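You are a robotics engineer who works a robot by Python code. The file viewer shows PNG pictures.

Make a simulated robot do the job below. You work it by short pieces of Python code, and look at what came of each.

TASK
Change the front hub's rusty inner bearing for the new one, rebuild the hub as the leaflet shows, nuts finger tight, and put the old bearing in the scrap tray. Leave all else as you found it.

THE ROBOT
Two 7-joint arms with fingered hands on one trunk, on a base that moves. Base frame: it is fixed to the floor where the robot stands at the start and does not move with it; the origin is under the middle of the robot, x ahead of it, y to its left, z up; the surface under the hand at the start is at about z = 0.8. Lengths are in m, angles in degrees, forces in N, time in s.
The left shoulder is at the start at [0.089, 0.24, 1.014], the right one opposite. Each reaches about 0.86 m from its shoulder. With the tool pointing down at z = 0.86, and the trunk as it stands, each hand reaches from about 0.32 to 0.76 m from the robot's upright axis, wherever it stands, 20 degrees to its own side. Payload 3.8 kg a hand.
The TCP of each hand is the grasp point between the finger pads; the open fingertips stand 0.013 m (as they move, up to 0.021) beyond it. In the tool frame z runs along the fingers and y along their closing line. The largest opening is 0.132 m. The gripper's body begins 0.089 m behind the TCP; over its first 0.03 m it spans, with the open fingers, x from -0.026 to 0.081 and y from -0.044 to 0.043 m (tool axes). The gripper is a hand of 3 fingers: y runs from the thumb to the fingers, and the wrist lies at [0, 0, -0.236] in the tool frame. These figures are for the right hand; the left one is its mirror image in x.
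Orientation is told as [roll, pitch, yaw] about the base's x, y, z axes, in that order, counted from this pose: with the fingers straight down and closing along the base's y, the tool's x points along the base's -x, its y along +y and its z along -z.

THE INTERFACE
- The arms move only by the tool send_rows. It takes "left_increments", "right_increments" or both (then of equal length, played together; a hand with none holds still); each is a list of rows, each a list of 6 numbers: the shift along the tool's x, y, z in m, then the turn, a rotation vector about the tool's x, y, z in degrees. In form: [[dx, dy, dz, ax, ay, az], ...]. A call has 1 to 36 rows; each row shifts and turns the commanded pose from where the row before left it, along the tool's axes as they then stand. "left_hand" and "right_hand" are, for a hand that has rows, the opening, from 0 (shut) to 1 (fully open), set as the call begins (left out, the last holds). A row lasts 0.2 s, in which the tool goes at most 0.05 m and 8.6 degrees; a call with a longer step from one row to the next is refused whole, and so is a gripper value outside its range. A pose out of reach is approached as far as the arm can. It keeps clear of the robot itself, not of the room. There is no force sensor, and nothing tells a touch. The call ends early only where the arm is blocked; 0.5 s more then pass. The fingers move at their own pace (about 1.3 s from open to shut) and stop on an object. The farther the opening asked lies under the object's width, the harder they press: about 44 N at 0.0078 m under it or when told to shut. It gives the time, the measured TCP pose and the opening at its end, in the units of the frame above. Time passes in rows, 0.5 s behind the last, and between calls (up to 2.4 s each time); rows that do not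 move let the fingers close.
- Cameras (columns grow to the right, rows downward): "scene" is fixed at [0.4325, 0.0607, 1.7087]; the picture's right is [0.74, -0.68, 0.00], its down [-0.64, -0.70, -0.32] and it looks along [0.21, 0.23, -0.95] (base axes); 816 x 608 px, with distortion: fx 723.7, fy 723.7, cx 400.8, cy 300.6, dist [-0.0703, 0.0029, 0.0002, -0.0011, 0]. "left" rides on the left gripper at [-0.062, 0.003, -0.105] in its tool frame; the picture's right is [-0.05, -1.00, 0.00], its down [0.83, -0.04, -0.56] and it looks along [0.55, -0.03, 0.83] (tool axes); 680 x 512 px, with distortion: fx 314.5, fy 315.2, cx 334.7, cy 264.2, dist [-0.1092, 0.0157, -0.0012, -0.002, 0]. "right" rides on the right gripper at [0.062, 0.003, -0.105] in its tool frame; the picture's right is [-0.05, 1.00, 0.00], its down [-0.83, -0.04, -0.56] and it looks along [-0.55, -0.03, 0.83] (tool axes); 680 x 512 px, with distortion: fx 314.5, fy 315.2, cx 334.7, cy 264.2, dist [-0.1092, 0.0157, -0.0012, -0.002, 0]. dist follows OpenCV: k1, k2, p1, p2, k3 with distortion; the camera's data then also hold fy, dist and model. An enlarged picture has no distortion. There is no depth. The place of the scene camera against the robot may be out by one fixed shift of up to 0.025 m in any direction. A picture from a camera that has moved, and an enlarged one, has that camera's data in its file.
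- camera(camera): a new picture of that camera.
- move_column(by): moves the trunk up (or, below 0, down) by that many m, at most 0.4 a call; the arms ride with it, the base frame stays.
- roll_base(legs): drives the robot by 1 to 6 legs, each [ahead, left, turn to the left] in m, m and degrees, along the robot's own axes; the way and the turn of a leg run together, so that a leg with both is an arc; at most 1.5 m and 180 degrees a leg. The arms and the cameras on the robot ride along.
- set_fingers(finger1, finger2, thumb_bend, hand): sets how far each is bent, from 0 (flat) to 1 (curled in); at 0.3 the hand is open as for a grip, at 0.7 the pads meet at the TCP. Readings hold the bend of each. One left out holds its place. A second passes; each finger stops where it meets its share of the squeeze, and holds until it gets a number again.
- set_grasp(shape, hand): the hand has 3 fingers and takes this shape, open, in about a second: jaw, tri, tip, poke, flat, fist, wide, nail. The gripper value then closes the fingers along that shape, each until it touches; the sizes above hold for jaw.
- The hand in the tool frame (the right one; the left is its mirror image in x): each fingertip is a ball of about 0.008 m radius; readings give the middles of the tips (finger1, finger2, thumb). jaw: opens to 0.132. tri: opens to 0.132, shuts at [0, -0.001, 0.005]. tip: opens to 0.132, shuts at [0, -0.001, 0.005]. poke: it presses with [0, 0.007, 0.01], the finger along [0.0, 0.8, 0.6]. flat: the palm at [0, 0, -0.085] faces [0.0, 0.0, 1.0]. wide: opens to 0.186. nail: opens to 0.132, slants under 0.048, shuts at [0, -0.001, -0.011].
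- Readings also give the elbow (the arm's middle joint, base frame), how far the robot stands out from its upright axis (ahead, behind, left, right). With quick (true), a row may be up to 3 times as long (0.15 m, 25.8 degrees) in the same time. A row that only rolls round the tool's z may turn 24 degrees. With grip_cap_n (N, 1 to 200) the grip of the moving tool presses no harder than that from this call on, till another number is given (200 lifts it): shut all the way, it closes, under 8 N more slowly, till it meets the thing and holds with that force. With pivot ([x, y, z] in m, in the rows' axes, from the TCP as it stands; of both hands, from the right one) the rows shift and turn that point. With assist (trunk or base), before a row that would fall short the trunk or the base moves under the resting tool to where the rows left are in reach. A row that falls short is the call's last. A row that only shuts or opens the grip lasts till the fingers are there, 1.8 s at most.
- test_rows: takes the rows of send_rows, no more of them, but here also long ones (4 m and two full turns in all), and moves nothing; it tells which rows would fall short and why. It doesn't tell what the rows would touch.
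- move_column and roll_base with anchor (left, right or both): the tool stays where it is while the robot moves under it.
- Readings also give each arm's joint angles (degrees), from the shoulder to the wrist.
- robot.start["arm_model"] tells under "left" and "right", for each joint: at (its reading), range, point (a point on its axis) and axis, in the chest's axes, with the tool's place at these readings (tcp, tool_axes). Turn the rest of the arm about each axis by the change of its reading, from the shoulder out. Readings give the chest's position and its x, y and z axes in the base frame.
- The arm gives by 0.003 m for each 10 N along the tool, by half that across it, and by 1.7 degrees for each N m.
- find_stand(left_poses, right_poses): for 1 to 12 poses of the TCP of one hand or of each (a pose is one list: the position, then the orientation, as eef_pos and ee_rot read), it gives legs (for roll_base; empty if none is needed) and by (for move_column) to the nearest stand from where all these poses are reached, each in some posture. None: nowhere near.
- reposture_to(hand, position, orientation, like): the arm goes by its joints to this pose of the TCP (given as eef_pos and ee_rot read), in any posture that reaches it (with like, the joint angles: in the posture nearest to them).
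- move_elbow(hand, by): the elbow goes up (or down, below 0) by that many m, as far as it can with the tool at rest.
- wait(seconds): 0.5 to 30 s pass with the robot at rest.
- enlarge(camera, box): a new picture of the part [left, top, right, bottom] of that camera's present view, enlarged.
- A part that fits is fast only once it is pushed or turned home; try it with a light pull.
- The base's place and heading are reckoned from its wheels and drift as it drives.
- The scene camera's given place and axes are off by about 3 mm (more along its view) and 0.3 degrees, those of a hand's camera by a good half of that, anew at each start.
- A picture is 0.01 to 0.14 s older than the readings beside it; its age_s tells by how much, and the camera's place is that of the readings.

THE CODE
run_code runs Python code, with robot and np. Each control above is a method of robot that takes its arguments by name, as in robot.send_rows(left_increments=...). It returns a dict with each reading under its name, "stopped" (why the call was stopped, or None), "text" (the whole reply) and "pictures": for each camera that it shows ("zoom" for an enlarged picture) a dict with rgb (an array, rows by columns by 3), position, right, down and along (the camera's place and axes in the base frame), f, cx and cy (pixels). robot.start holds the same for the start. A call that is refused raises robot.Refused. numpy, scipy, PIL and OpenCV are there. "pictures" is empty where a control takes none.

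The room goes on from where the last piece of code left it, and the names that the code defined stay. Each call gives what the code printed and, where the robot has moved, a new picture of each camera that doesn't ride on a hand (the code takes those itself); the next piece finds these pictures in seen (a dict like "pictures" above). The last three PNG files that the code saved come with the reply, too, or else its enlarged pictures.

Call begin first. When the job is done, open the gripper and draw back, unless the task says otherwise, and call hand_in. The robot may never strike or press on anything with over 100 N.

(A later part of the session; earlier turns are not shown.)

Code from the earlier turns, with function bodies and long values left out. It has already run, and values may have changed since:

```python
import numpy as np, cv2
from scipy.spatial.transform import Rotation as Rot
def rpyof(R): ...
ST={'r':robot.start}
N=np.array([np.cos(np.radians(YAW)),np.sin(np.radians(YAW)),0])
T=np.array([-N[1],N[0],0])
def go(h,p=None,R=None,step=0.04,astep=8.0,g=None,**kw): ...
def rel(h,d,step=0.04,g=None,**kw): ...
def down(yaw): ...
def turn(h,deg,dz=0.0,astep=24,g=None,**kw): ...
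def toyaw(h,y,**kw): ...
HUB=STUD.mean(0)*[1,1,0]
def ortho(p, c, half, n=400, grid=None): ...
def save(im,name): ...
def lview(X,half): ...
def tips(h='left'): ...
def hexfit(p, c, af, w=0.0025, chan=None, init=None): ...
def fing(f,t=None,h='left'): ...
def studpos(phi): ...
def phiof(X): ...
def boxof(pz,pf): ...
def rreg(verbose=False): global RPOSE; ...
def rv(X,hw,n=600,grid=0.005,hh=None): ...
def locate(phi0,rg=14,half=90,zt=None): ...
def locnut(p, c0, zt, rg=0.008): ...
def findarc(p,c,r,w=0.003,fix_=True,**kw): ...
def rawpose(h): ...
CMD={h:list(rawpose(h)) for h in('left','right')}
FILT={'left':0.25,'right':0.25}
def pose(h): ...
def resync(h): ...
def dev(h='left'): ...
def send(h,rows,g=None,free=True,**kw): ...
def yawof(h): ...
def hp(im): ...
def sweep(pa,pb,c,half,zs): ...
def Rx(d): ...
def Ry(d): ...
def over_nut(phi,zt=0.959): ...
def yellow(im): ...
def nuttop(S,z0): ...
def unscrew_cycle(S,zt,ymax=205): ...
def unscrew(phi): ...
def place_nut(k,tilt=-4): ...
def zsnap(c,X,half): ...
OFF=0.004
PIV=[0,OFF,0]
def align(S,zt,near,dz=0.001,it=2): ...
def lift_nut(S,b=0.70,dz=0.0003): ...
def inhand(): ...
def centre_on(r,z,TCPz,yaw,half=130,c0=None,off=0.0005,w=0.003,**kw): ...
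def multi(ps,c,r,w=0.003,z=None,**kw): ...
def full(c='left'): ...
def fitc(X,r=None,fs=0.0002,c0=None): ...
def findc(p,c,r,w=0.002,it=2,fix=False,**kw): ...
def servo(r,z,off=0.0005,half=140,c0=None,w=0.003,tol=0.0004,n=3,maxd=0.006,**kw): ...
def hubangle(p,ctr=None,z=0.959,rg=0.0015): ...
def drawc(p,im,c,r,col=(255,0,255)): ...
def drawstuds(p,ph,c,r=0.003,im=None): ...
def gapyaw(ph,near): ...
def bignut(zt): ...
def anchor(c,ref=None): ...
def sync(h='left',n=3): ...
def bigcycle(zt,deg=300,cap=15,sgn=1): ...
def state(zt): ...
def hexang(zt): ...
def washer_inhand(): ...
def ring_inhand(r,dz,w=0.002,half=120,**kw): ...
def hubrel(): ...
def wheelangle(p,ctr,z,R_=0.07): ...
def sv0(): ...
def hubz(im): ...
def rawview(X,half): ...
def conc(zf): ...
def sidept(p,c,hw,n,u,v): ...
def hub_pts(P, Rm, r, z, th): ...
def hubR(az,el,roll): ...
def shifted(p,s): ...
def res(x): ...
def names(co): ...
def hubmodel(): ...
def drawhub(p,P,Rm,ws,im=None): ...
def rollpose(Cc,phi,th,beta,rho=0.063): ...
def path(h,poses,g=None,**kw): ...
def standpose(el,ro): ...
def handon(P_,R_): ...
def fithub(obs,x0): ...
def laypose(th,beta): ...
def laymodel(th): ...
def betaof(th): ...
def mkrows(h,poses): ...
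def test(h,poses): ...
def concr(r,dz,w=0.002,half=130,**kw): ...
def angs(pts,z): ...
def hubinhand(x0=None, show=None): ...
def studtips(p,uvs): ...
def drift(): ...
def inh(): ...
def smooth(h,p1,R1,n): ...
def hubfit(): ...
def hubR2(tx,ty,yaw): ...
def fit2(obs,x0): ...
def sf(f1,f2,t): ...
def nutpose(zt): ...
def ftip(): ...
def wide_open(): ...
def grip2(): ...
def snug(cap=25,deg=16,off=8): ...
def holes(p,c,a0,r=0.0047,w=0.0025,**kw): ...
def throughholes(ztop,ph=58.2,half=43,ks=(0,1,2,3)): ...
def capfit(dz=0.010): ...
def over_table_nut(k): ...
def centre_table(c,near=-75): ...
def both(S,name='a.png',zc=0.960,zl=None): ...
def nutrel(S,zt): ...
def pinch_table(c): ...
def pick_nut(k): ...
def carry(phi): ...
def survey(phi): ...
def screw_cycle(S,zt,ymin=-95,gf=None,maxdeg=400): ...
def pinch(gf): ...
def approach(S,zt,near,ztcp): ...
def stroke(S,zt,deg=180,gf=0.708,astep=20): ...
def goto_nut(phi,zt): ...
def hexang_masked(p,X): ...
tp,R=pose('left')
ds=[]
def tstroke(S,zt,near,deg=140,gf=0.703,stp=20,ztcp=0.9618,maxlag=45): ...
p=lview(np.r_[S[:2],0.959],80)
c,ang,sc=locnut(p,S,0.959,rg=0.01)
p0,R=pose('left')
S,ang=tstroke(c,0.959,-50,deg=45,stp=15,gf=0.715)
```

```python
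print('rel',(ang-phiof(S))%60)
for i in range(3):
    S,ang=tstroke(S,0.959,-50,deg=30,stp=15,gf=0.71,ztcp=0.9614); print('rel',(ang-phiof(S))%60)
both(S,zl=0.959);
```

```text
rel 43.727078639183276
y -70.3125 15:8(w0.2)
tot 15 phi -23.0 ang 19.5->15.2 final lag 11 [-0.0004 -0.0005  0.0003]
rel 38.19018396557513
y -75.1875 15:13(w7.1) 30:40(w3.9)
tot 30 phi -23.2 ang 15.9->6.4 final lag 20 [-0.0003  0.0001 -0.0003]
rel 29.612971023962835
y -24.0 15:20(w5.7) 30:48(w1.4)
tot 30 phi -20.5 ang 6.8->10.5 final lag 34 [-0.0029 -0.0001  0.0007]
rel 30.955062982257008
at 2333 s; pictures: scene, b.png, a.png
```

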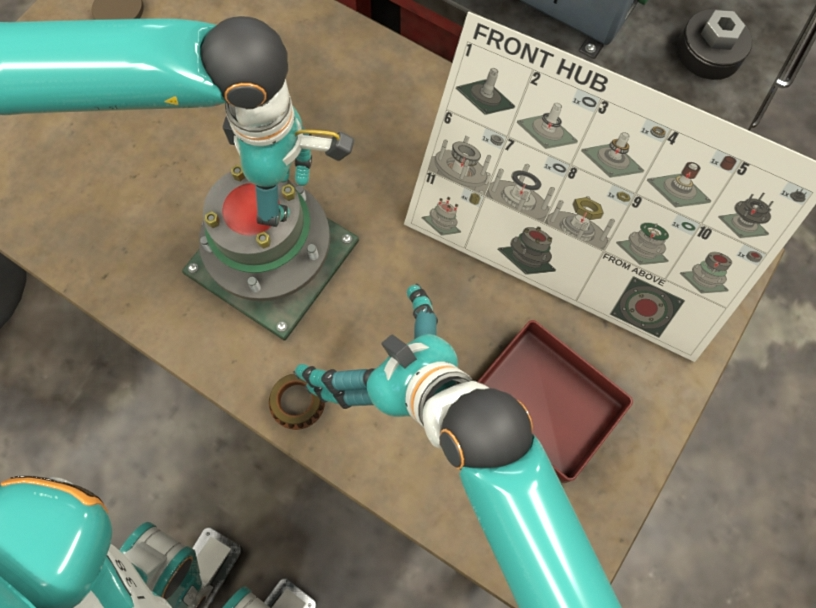

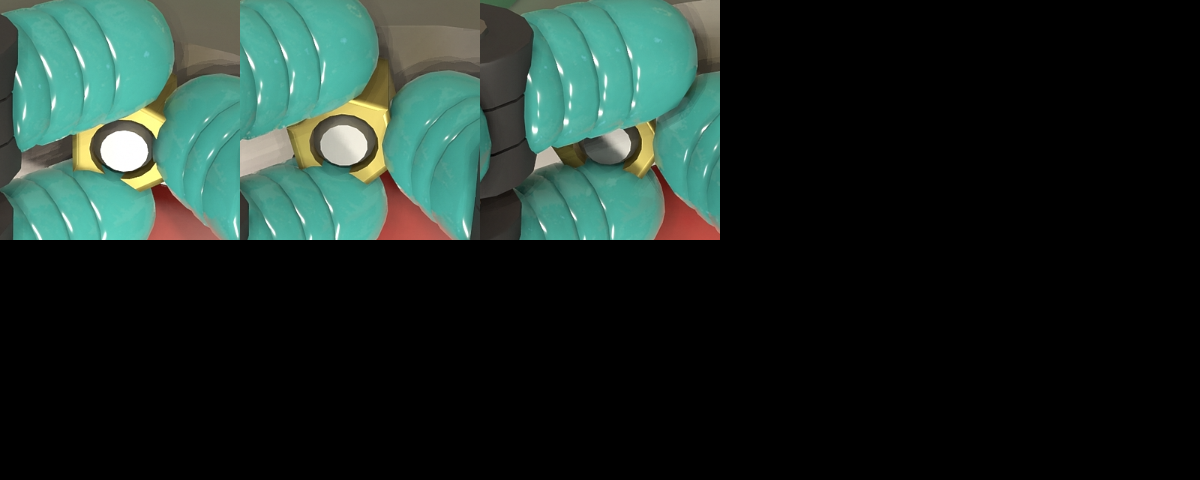

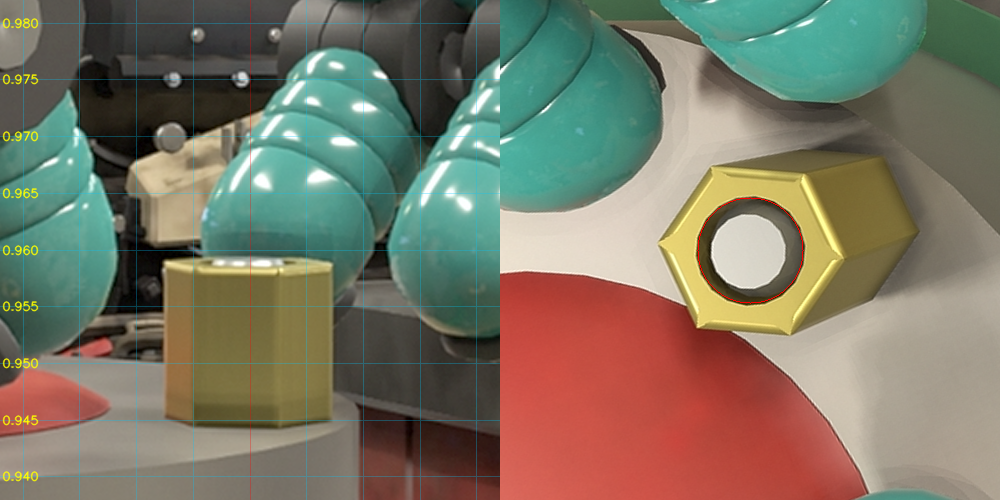

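```python
def goto_nut(phi,zt,yaw=None):
    p0,R=pose('left'); go('left',np.r_[p0[:2],0.995],R,step=0.012)
    if yaw is not None: toyaw('left',yaw)
    S=studpos(phi); R=down(yawof('left'))
    go('left',np.r_[S[:2],0.995]+R[:,0]*0.002-R[:,1]*0.002,R,step=0.025)
    go('left',np.r_[S[:2],0.978]-R[:,1]*0.003,R,step=0.008)
    p=lview(np.r_[S[:2],zt],80); c,ang,sc=locnut(p,S,zt,rg=0.008); print('found',phiof(c),np.linalg.norm((c-HUB)[:2]),sc,'rel',(ang-phiof(c))%60)
    assert sc>0.25 and np.linalg.norm((c-S)[:2])<0.006
    go('left',np.r_[c[:2],0.970]-R[:,1]*OFF,R,step=0.005); return c
S=goto_nut(159.5,0.960,135)
for i in range(2):
    S,ang=tstroke(S,0.9599-0.0004*i,phiof(S)%360-25,deg=140,stp=35,gf=0.702,ztcp=0.9620); print('rel',(ang-phiof(S))%60)
both(S,zl=0.9592);
```

```text
found 158.8333684059816 0.04390752749151161 0.49362275 rel 36.16663159401841
y 123.75 35:7(w8.3) 70:-0(w6.3) 105:23(w5.9) 140:30(w7.4)
tot 140 phi 156.1 ang 35.2->9.6 final lag 54 [-0.0009 -0.001   0.0001]
rel 33.46082337101217
w 0.0024 [0.72, 0.68, 0.69] [[-0.0121, 0.0041, 0.0039], [0.0119, 0.0114, 0.0048], [0.0, -0.0087, 0.0041]]
Traceback (most recent call last):
  File "code258", line 12, in <module>
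    S,ang=tstroke(S,0.9599-0.0004*i,phiof(S)%360-25,deg=140,stp=35,gf=0.702,ztcp=0.9620); print('rel',(ang-phiof(S))%60)
          ~~~~~~~^^^^^^^^^^^^^^^^^^^^^^^^^^^^^^^^^^^^^^^^^^^^^^^^^^^^^^^^^^^^^^^^^^^^^^^
  File "code256", line 4, in tstroke
    tips(); both(c,zl=zt); fing(0.61); raise Exception('poor pinch')
                                       ^^^^^^^^^^^^^^^^^^^^^^^^^^^^^
Exception: poor pinch
at 2367 s; pictures: scene, b.png, a.png
```

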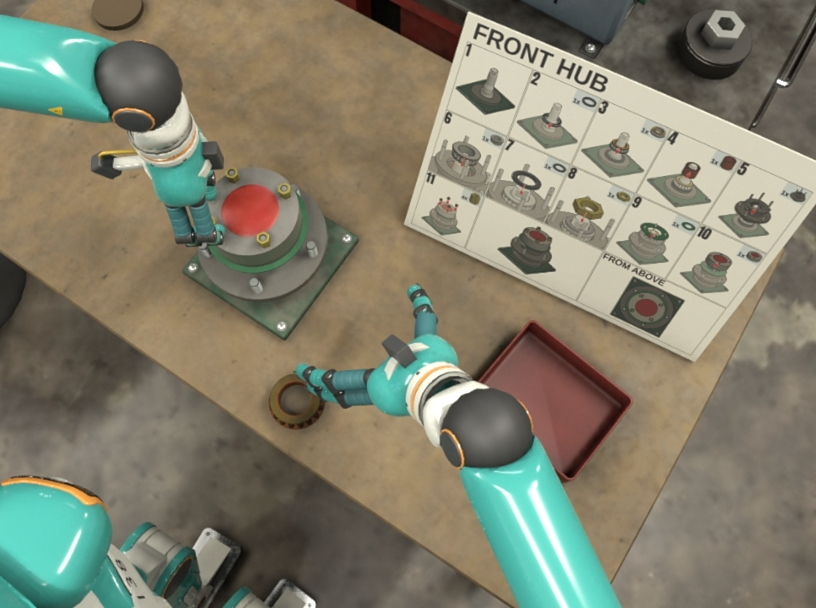

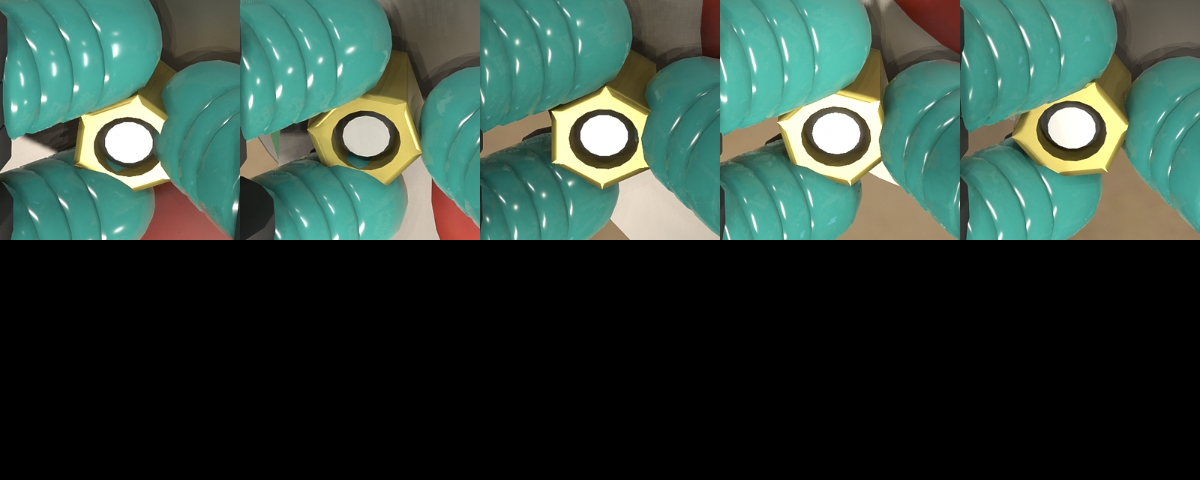

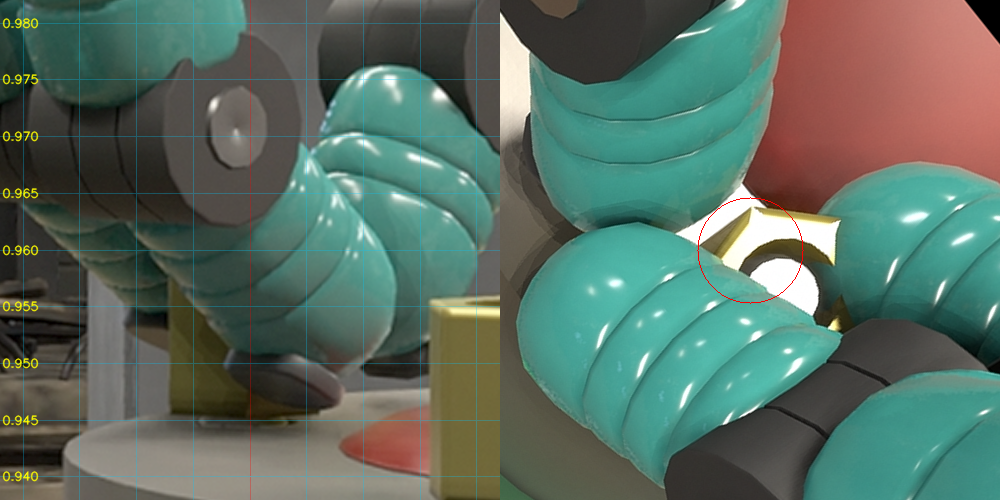

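```python
def pinch(gf):
    fing(0.655); sf(0.665,0.665,0.677); fing(0.70); w=ST['r']['left_grip_width']; b=ST['r']['left_bend']
    if w<0.0045 or abs(b[0]-b[1])>0.035: return False
    if gf>0.701: fing(gf)
    b=ST['r']['left_bend']
    return ST['r']['left_grip_width']>0.0025 and abs(b[0]-b[1])<0.045
def refind(S,zt):
    p0,R=pose('left')
    if p0[2]<0.969: rel('left',[0,0,0.970-p0[2]],step=0.003,free=False)
    fing(0.61)
    p=lview(np.r_[S[:2],zt],90); c,ang,sc=locnut(p,S,zt,rg=0.012); print('refind',phiof(c),np.linalg.norm((c-HUB)[:2]),sc,'rel',(ang-phiof(c))%60); assert sc>0.25
    p0,R=pose('left'); go('left',np.r_[c[:2],0.970]-R[:,1]*OFF,R,step=0.005); return c
S=refind(S,0.9597)
S,ang=tstroke(S,0.9597,-3,deg=140,stp=20,gf=0.70,ztcp=0.9620); print('rel',(ang-phiof(S))%60)
both(S,zl=0.9592);
```

```text
refind 164.85709108492503 0.04972668271196773 0.55202246 rel 23.76790891507497
w 0.0042 [0.7, 0.71, 0.7] [[-0.0121, 0.0066, 0.0047], [0.0121, 0.0064, 0.0026], [0.0003, -0.0076, 0.0036]]
Traceback (most recent call last):
  File "code259", line 14, in <module>
    S,ang=tstroke(S,0.9597,-3,deg=140,stp=20,gf=0.70,ztcp=0.9620); print('rel',(ang-phiof(S))%60)
          ~~~~~~~^^^^^^^^^^^^^^^^^^^^^^^^^^^^^^^^^^^^^^^^^^^^^^^^
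  File "code256", line 4, in tstroke
    tips(); both(c,zl=zt); fing(0.61); raise Exception('poor pinch')
                                       ^^^^^^^^^^^^^^^^^^^^^^^^^^^^^
Exception: poor pinch
at 2378 s; pictures: scene, a.png
```

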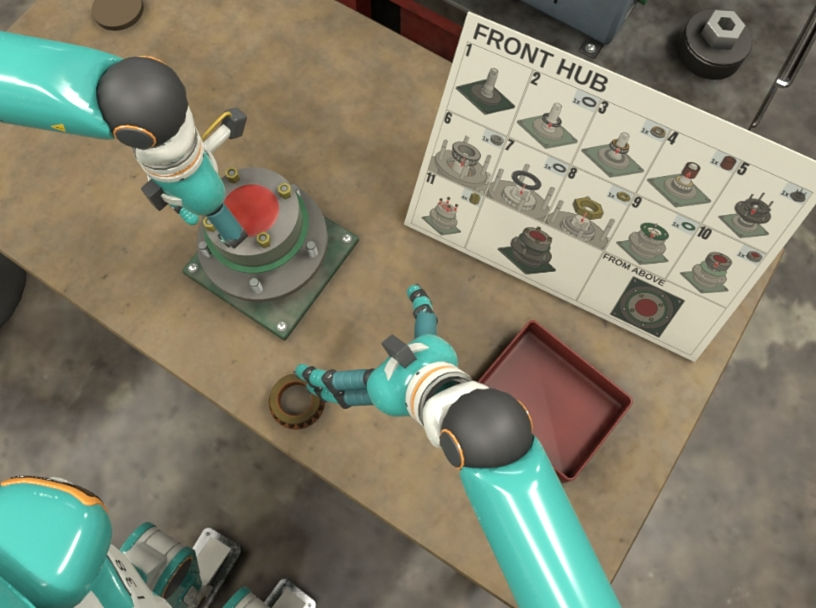

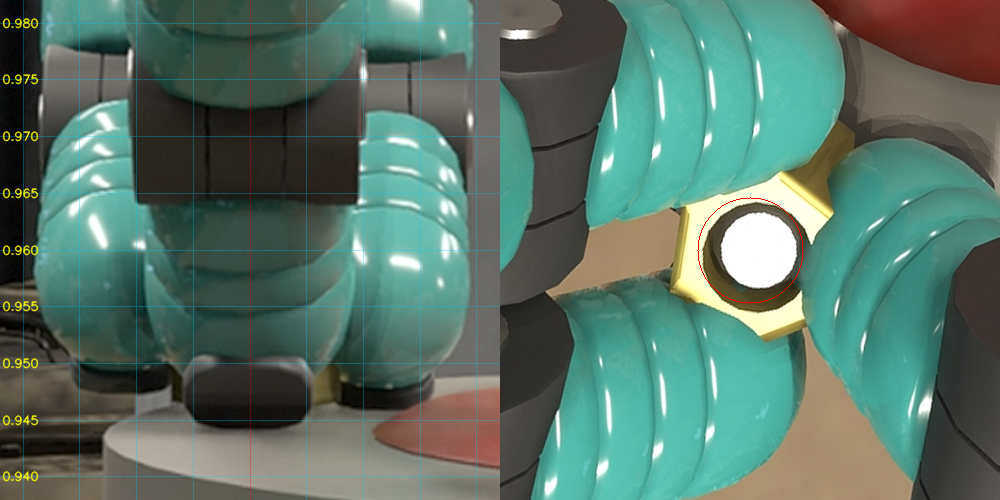

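```python
locnut_old=locnut
def locnut(p,c0,zt,rg=0.008):
    half=rg+0.008; n=int(round(2*half/0.0001))+1; im=ortho(p,np.r_[c0[:2],zt],half,n).astype(float)
    lum=(im[...,0]+im[...,1])/2; L=np.log(lum+20).astype(np.float32)
    a=np.arange(-70,71)*0.0001; rr=np.hypot(a[:,None],a[None]); ring=(rr>0.0046)&(rr<0.0059); dark=(rr>0.0033)&(rr<0.0041); mid=rr<0.0024
    k1=(ring/ring.sum()-dark/dark.sum()).astype(np.float32); k2=(mid/mid.sum()-dark/dark.sum()).astype(np.float32)
    m=np.minimum(cv2.filter2D(L,-1,k1)*1.3,cv2.filter2D(L,-1,k2))+0.5*cv2.filter2D(L,-1,k1); b=80; m=m[b:-b,b:-b]
    j,i=np.unravel_index(m.argmax(),m.shape); c=np.r_[c0[:2],zt]+N*(half-(j+b)*0.0001)+T*(half-(i+b)*0.0001)
    c2,ang,sc=hexfit(p,c,0.013,w=0.0004)
    if np.linalg.norm(c2-c)>0.001: c2=c
    return c2,ang,m.max()
rel('left',[0,0,0.008],step=0.003,free=False); fing(0.61)
ims=[]
for y in [10,-40,60,110,160]:
    turn('left',y-yawof('left'),pivot=PIV)
    p=lview(np.r_[S[:2],0.9597],90); c,ang,sc=locnut(p,S,0.9597,rg=0.012); print(y,phiof(c),np.linalg.norm((c-HUB)[:2]),sc,'rel',(ang-phiof(c))%60,dev())
    im=ortho(p,c,0.012,240).copy(); cv2.circle(im,(120,120),43,(255,0,0),1); ims.append(im)
save(np.hstack(ims),'a.png'); S=c
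```

```text
10 166.46340017992668 0.047719626449183476 1.513153 rel 51.78659982007332 [ 0.0013  0.0003 -0.0016]
-40 164.75556464202816 0.04839452555539799 1.5810485 rel 52.74443535797184 [ 0.0005  0.0006 -0.0007]
60 165.79294633123448 0.04731832811112302 1.8652885 rel 51.332053668765525 [-0.0003  0.0023 -0.001 ]
110 165.55253386647854 0.0469902772373976 1.8940431 rel 50.82246613352146 [0.0005 0.0015 0.0005]
160 164.46648795476307 0.04844384613890125 1.8460039 rel 51.90851204523693 [ 0.0001  0.0009 -0.0016]
at 2385 s; pictures: scene, a.png
```

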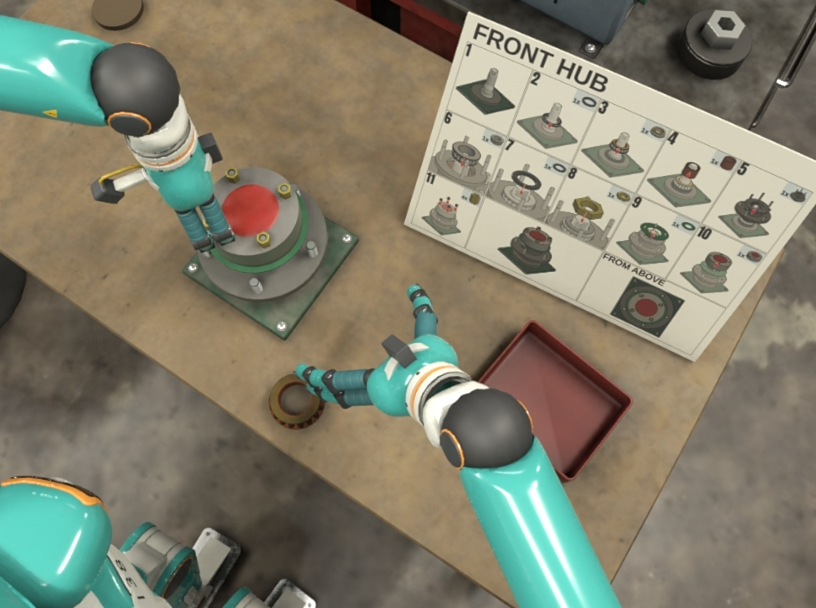

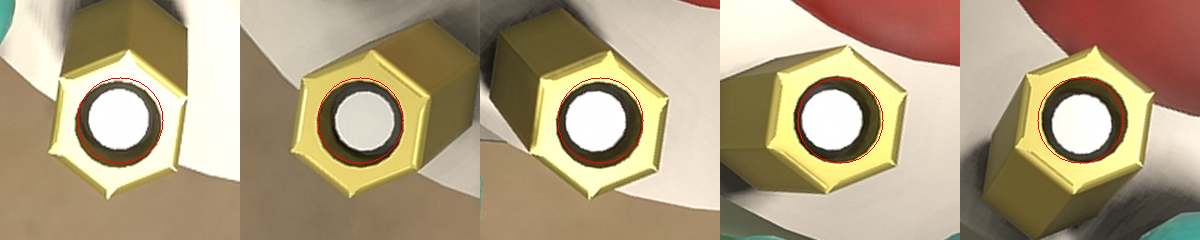

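```python
def pinch(gf):
    fing(0.655); sf(0.665,0.665,0.677); fing(0.70); w=ST['r']['left_grip_width']; b=ST['r']['left_bend']
    if w<0.003 or abs(b[0]-b[1])>0.035: return False
    if gf>0.701: fing(gf)
    b=ST['r']['left_bend']
    return ST['r']['left_grip_width']>0.002 and abs(b[0]-b[1])<0.045
def drag(dphi,n=12):
    p0,R0_=pose('left'); s=(1-np.cos(np.linspace(0,np.pi,n+1)[1:]))/2; poses=[]
    for x in s:
        Q=Rot.from_rotvec([0,0,np.radians(dphi*x)]).as_matrix(); poses.append((HUB+Q@(p0-HUB),Q@R0_))
    path('left',poses,free=False); send('left',[[0,0,0,0,0,0]]*2,free=False)
print(HUB)
c,a0,y=approach(S,0.9597,-3,0.9620); print(y,pinch(0.70)); tips()
drag(-17); tips(); print(dev())
fing(0.63); rel('left',[0,0,0.006],step=0.003,free=False); fing(0.61)
S=refind(studpos(148.4),0.9597)
```

```text
[0.5561 0.4569 0.    ]
3.75 True
w 0.0035 [0.71, 0.71, 0.7] [[-0.0116, 0.0063, 0.004], [0.0122, 0.0056, 0.0044], [0.0007, -0.0078, 0.0054]]
w 0.0063 [0.69, 0.7, 0.68] [[-0.012, 0.0087, 0.0061], [0.0117, 0.0088, 0.005], [0.0003, -0.0089, 0.0018]]
[ 0.0004  0.0007 -0.0007]
refind 154.2560569311922 0.04792843186200215 1.4857752 rel 41.493943068807795
at 2400 s; pictures: scene, 4953_zoom.png, 4956_zoom.png, 4968_zoom.png
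```

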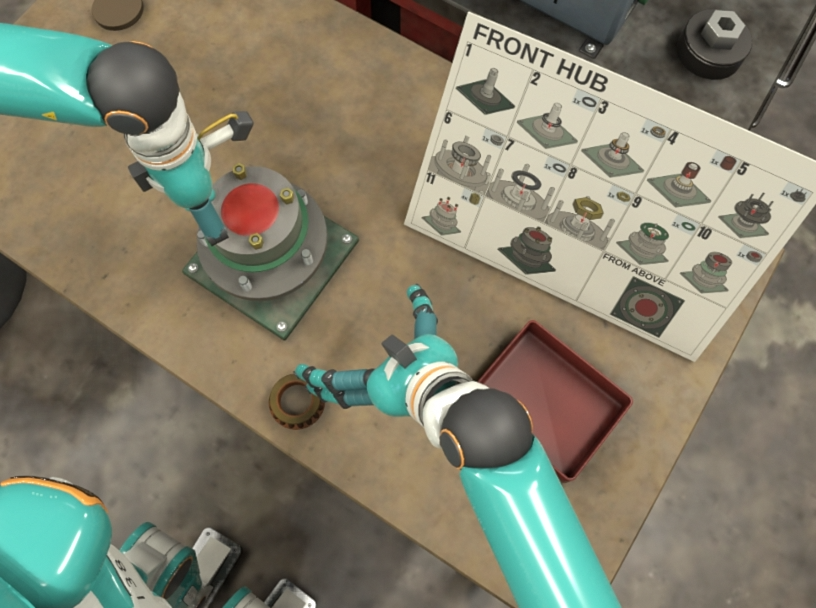

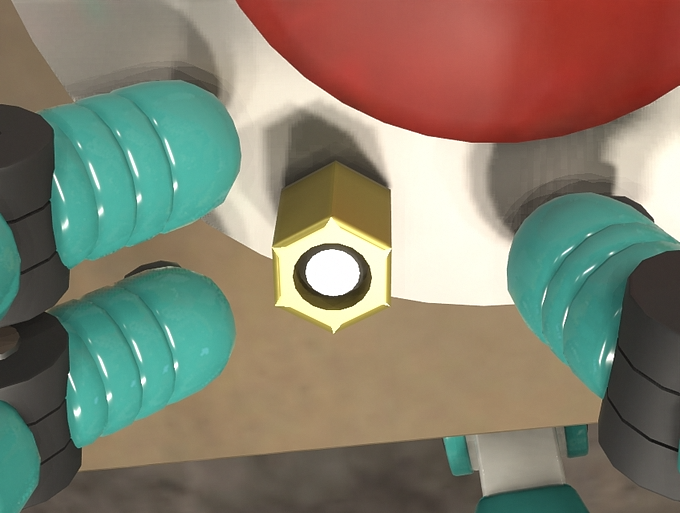

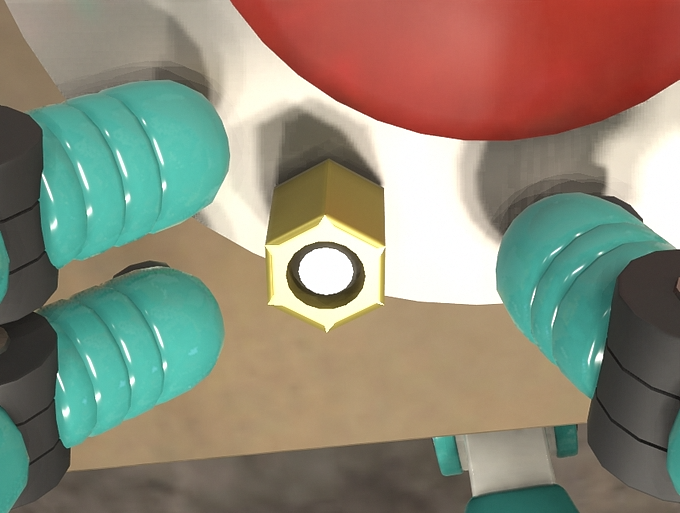

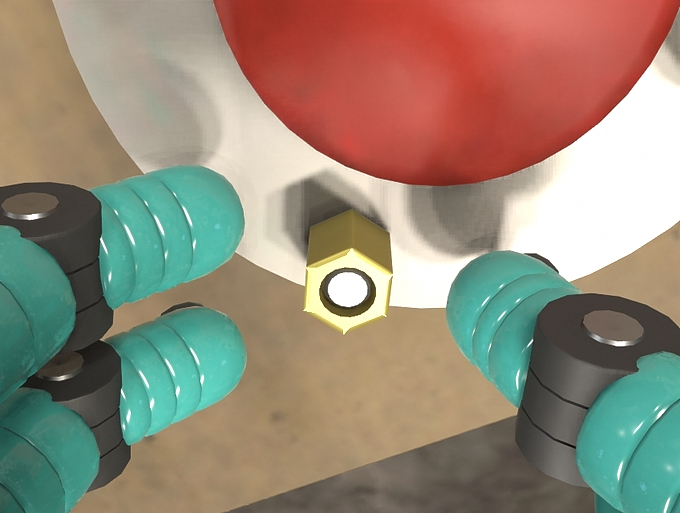

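```python
S,ang=tstroke(S,0.9596,-3,deg=140,stp=20,gf=0.70,ztcp=0.9620); print('rel',(ang-phiof(S))%60)
both(S,zl=0.9592);
```

```text
y -15.375 20:-5(w6.8) 40:-4(w6.8) 60:15(w6.4) 80:7(w3.6) 100:8(w3.6)
tot 100 phi 152.0 ang 15.0->58.9 final lag 24 [ 0.0005  0.0023 -0.0022]
rel 26.885608567266303
at 2414 s; pictures: scene, b.png, a.png
```

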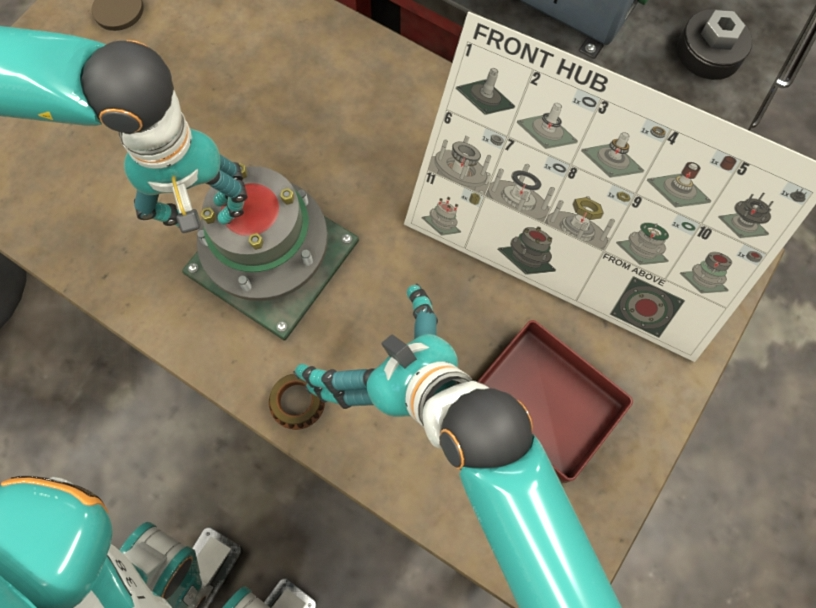

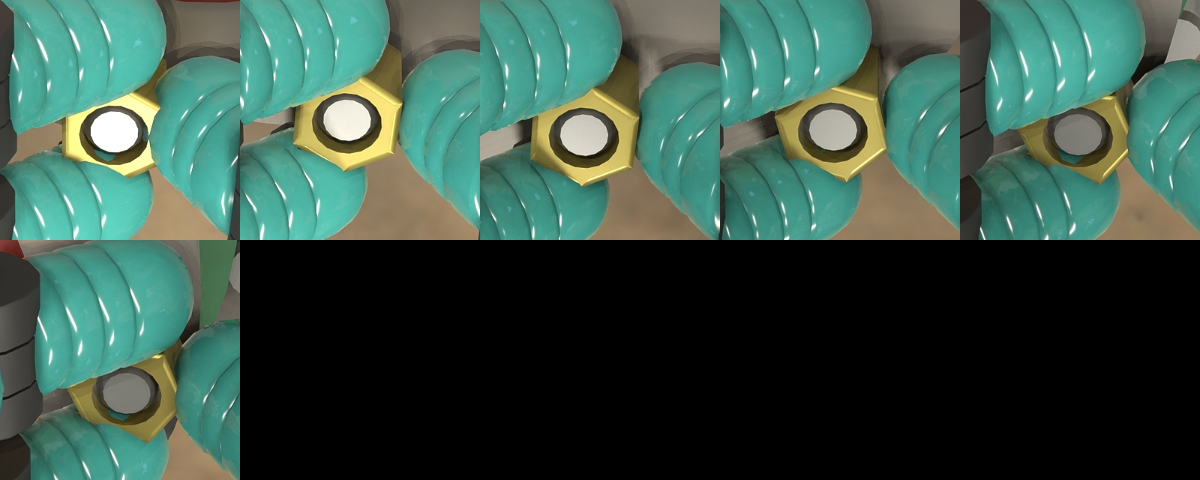

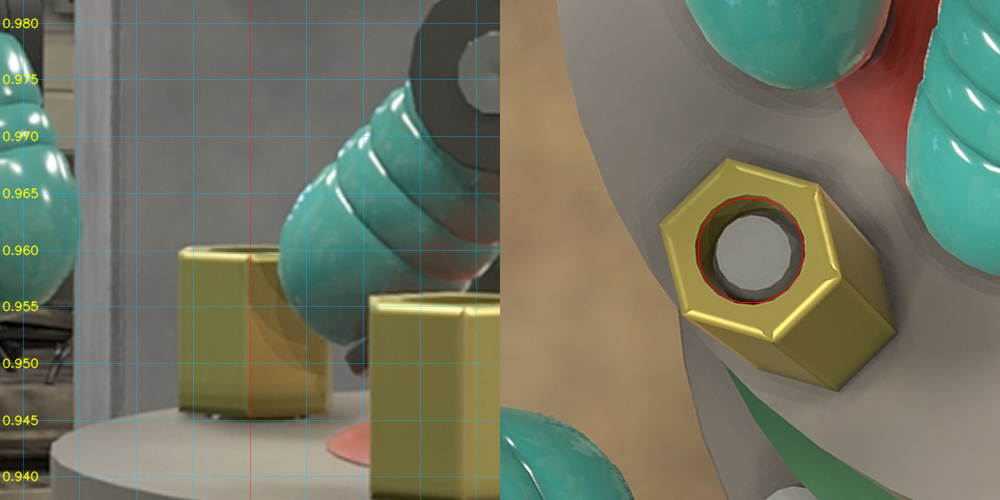

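```python
def zerr(n=8):
    ds=[]
    for k in range(n):
        rel('left',[0,0,0.002*(-1)**k],free=False); ds.append(dev())
    m=np.mean(ds,0); print('mean dev',m); return m
m=zerr(10); CMD['left'][0]+=m+np.array([0,0,0.0004])
S=refind(S,0.9596)
S,ang=tstroke(S,0.9595,0,deg=140,stp=20,gf=0.702,ztcp=0.9620); print('rel',(ang-phiof(S))%60)
both(S,zl=0.9592);
```

```text
mean dev [ 0.0006  0.0005 -0.0006]
refind 151.46426216384492 0.047284330345207695 1.0374398 rel 27.22323783615508
y 29.25 20:24(w6.3) 40:32(w5.2) 60:42(w5.2) 80:55(w7.1)
tot 80 phi 151.8 ang 57.9->32.2 final lag 54 [-0.0002  0.0005 -0.0006]
rel 0.40378120077221524
at 2435 s; pictures: scene, b.png, a.png
```

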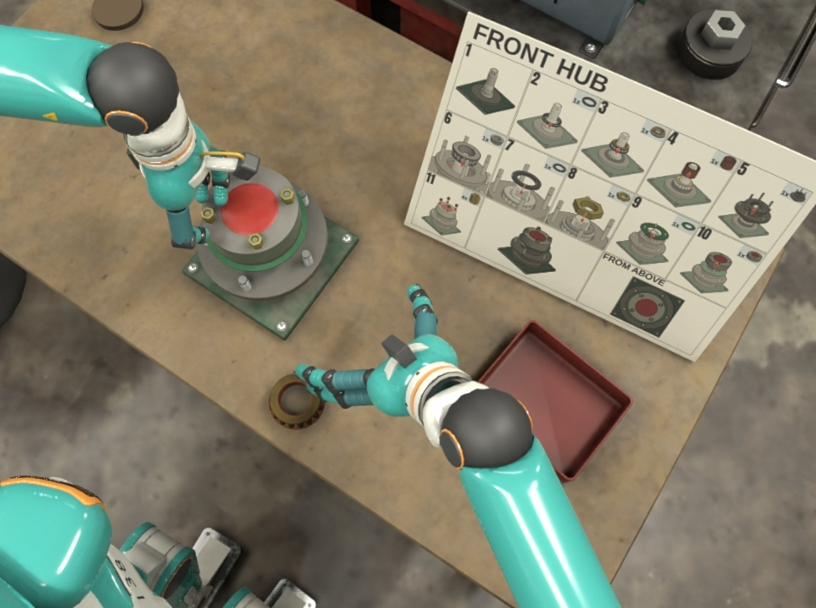

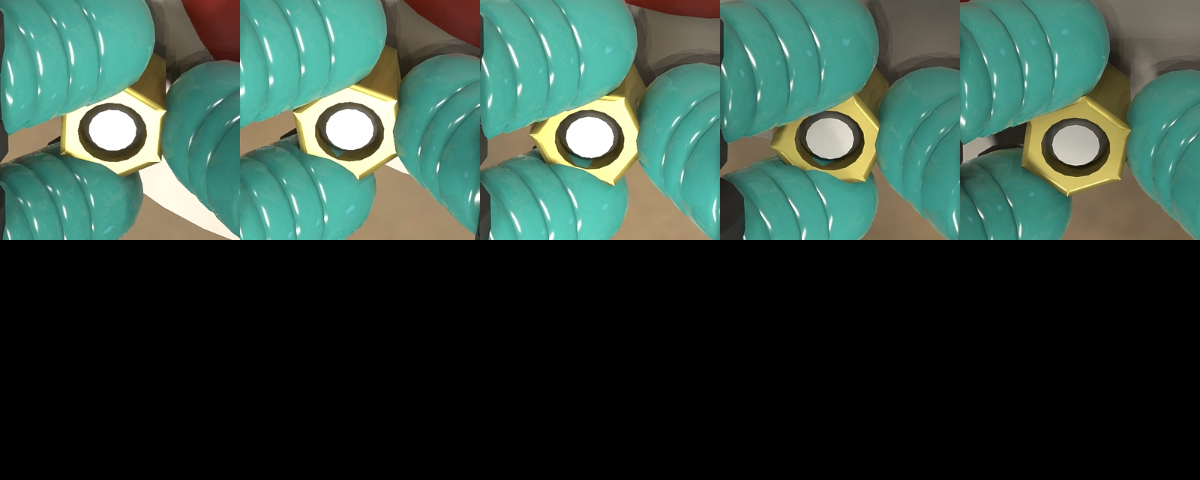

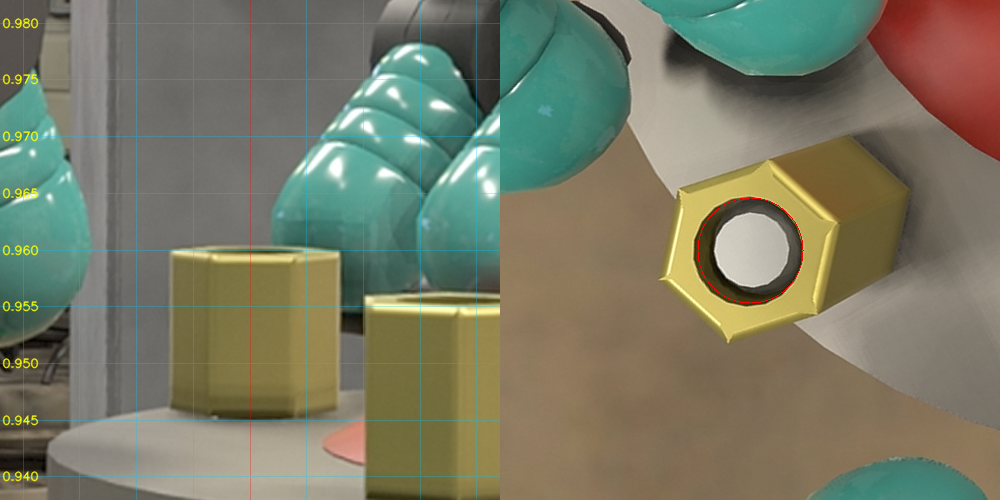

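```python
def pinch(gf):
    if np.isscalar(gf): gf=(gf,gf)
    fing(0.655); sf(0.665,0.665,0.677); fing(0.70); w=ST['r']['left_grip_width']; b=ST['r']['left_bend']
    if w<0.003 or abs(b[0]-b[1])>0.035: return False
    if max(gf)>0.701: sf(gf[0],gf[0],gf[1])
    b=ST['r']['left_bend']; tips()
    return ST['r']['left_grip_width']>0.0015 and abs(b[0]-b[1])<0.045
S,ang=tstroke(S,0.9595,0,deg=140,stp=20,gf=(0.70,0.72),ztcp=0.9622); print('rel',(ang-phiof(S))%60)
both(S,zl=0.9592);
```

```text
w 0.0007 [0.7, 0.71, 0.73] [[-0.0121, 0.0065, 0.0066], [0.0127, 0.0071, 0.0038], [0.0004, -0.0028, 0.0037]]
w 0.0007 [0.7, 0.71, 0.73] [[-0.0121, 0.0065, 0.0066], [0.0127, 0.0071, 0.0038], [0.0004, -0.0028, 0.0037]]
Traceback (most recent call last):
  File "code264", line 8, in <module>
    S,ang=tstroke(S,0.9595,0,deg=140,stp=20,gf=(0.70,0.72),ztcp=0.9622); print('rel',(ang-phiof(S))%60)
          ~~~~~~~^^^^^^^^^^^^^^^^^^^^^^^^^^^^^^^^^^^^^^^^^^^^^^^^^^^^^^
  File "code256", line 4, in tstroke
    tips(); both(c,zl=zt); fing(0.61); raise Exception('poor pinch')
                                       ^^^^^^^^^^^^^^^^^^^^^^^^^^^^^
Exception: poor pinch
at 2443 s; pictures: scene, a.png
```

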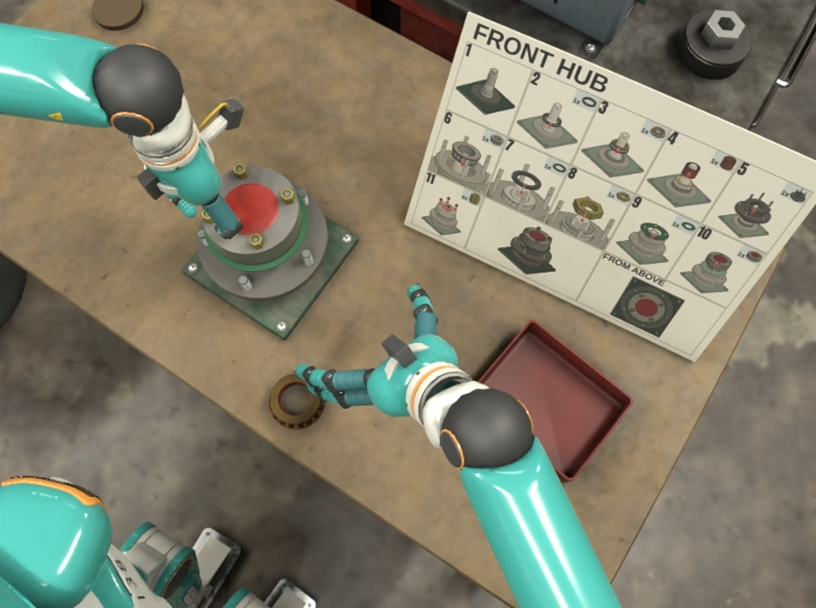

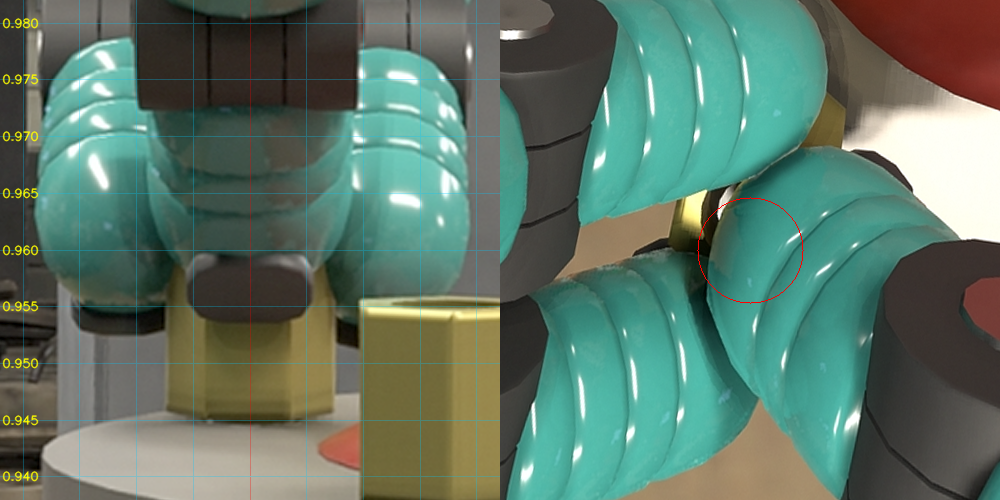

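```python
tips(); print(dev()); S=refind(S,0.9596)
c,a0,y=approach(S,0.9596,-5,0.9618); print(y,dev()); a=both(c,zl=0.9596)
fing(0.715); tips(); print(dev()); b=both(c,zl=0.9596); save(np.vstack([a,b]),'a.png')
```

```text
w 0.0351 [0.6, 0.61, 0.61] [[-0.0121, 0.0235, 0.0049], [0.0127, 0.0222, 0.004], [-0.0006, -0.0258, 0.0052]]
[-0.      0.0003  0.0002]
refind 151.47220177821072 0.04597050116926088 1.5347419 rel 2.0902982217892827
0.75 [ 0.0013  0.0006 -0.0006]
w 0.0022 [0.71, 0.72, 0.71] [[-0.0121, 0.0047, 0.0026], [0.0119, 0.0053, 0.0043], [0.0006, -0.0076, 0.0029]]
[-0.0009  0.0019 -0.0012]
at 2450 s; pictures: scene, a.png
```

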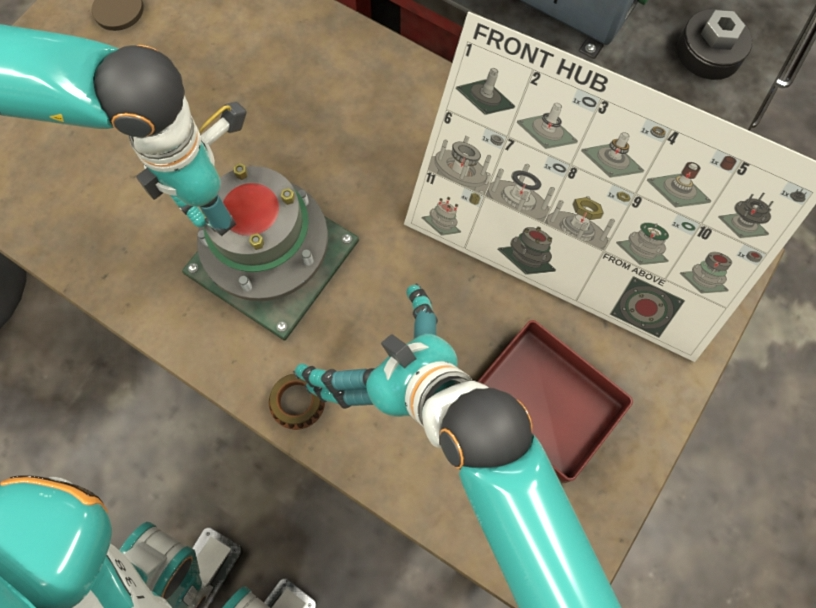

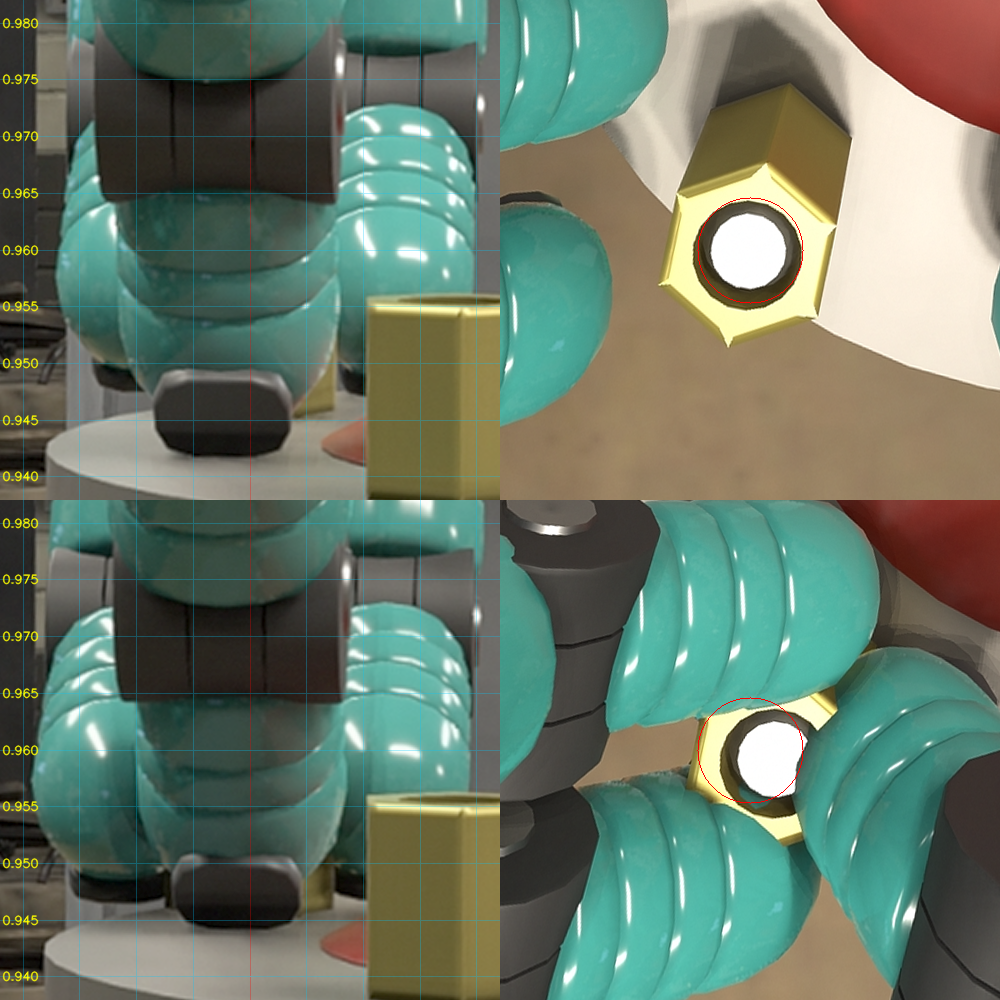

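```python
def tturn(c,a0,zt,deg,stp=20,maxlag=45,py=0.003):
    tot=0; lag=0; log=[]; ims=[]; piv=[0,py,0]
    tp,R=pose('left'); p=lview(np.r_[(tp+R[:,1]*py)[:2],zt],60); ims.append(cv2.resize(p['rgb'][100:420,170:490],(240,240)))
    while tot<deg and yawof('left')-stp>-124:
        turn('left',-stp,astep=stp/2,pivot=piv,free=False); tot+=stp
        tp,R=pose('left'); X=np.r_[(tp+R[:,1]*py)[:2],zt]; p=lview(X,60)
        try: c2,ang,sc=hexang_masked(p,X)
        except Exception as ex: ang=a0-tot+lag
        l=ang-(a0-tot); lag=lag+((l-lag+20)%60-20)
        w=ST['r']['left_grip_width']; log.append('%d:%.0f(w%.1f)'%(tot,lag,w*1000)); ims.append(cv2.resize(p['rgb'][100:420,170:490],(240,240)))
        if lag>maxlag or w<0.0008 or w>0.013: break
    d=dev(); fing(0.63); rel('left',[0,0,0.005],step=0.0025,free=False); fing(0.61)
    p=lview(np.r_[c[:2],zt],70); S2,ang,sc=locnut(p,c,max(0.959,zt-0.0003),rg=0.01)
    print(' '.join(log)); print('tot %d phi %.1f ang %.1f->%.1f final lag %.0f rel %.1f'%(tot,phiof(S2),a0,ang,lag+((ang-(a0-tot)-lag+30)%60-30),(ang-phiof(S2))%60),d)
    ims+= [np.zeros((240,240,3),np.uint8)]*(10-len(ims)); save(np.vstack([np.hstack(ims[:5]),np.hstack(ims[5:10])]),'b.png')
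    return S2,ang
S,ang=tturn(c,a0,0.9596,140,py=0.0026); both(S,zl=0.9592);
```

```text
20:33(w4.3) 40:57(w4.1)
tot 40 phi 148.9 ang 33.0->36.8 final lag 44 rel 7.8 [-0.0002  0.0007 -0.0012]
at 2457 s; pictures: scene, b.png, a.png
```

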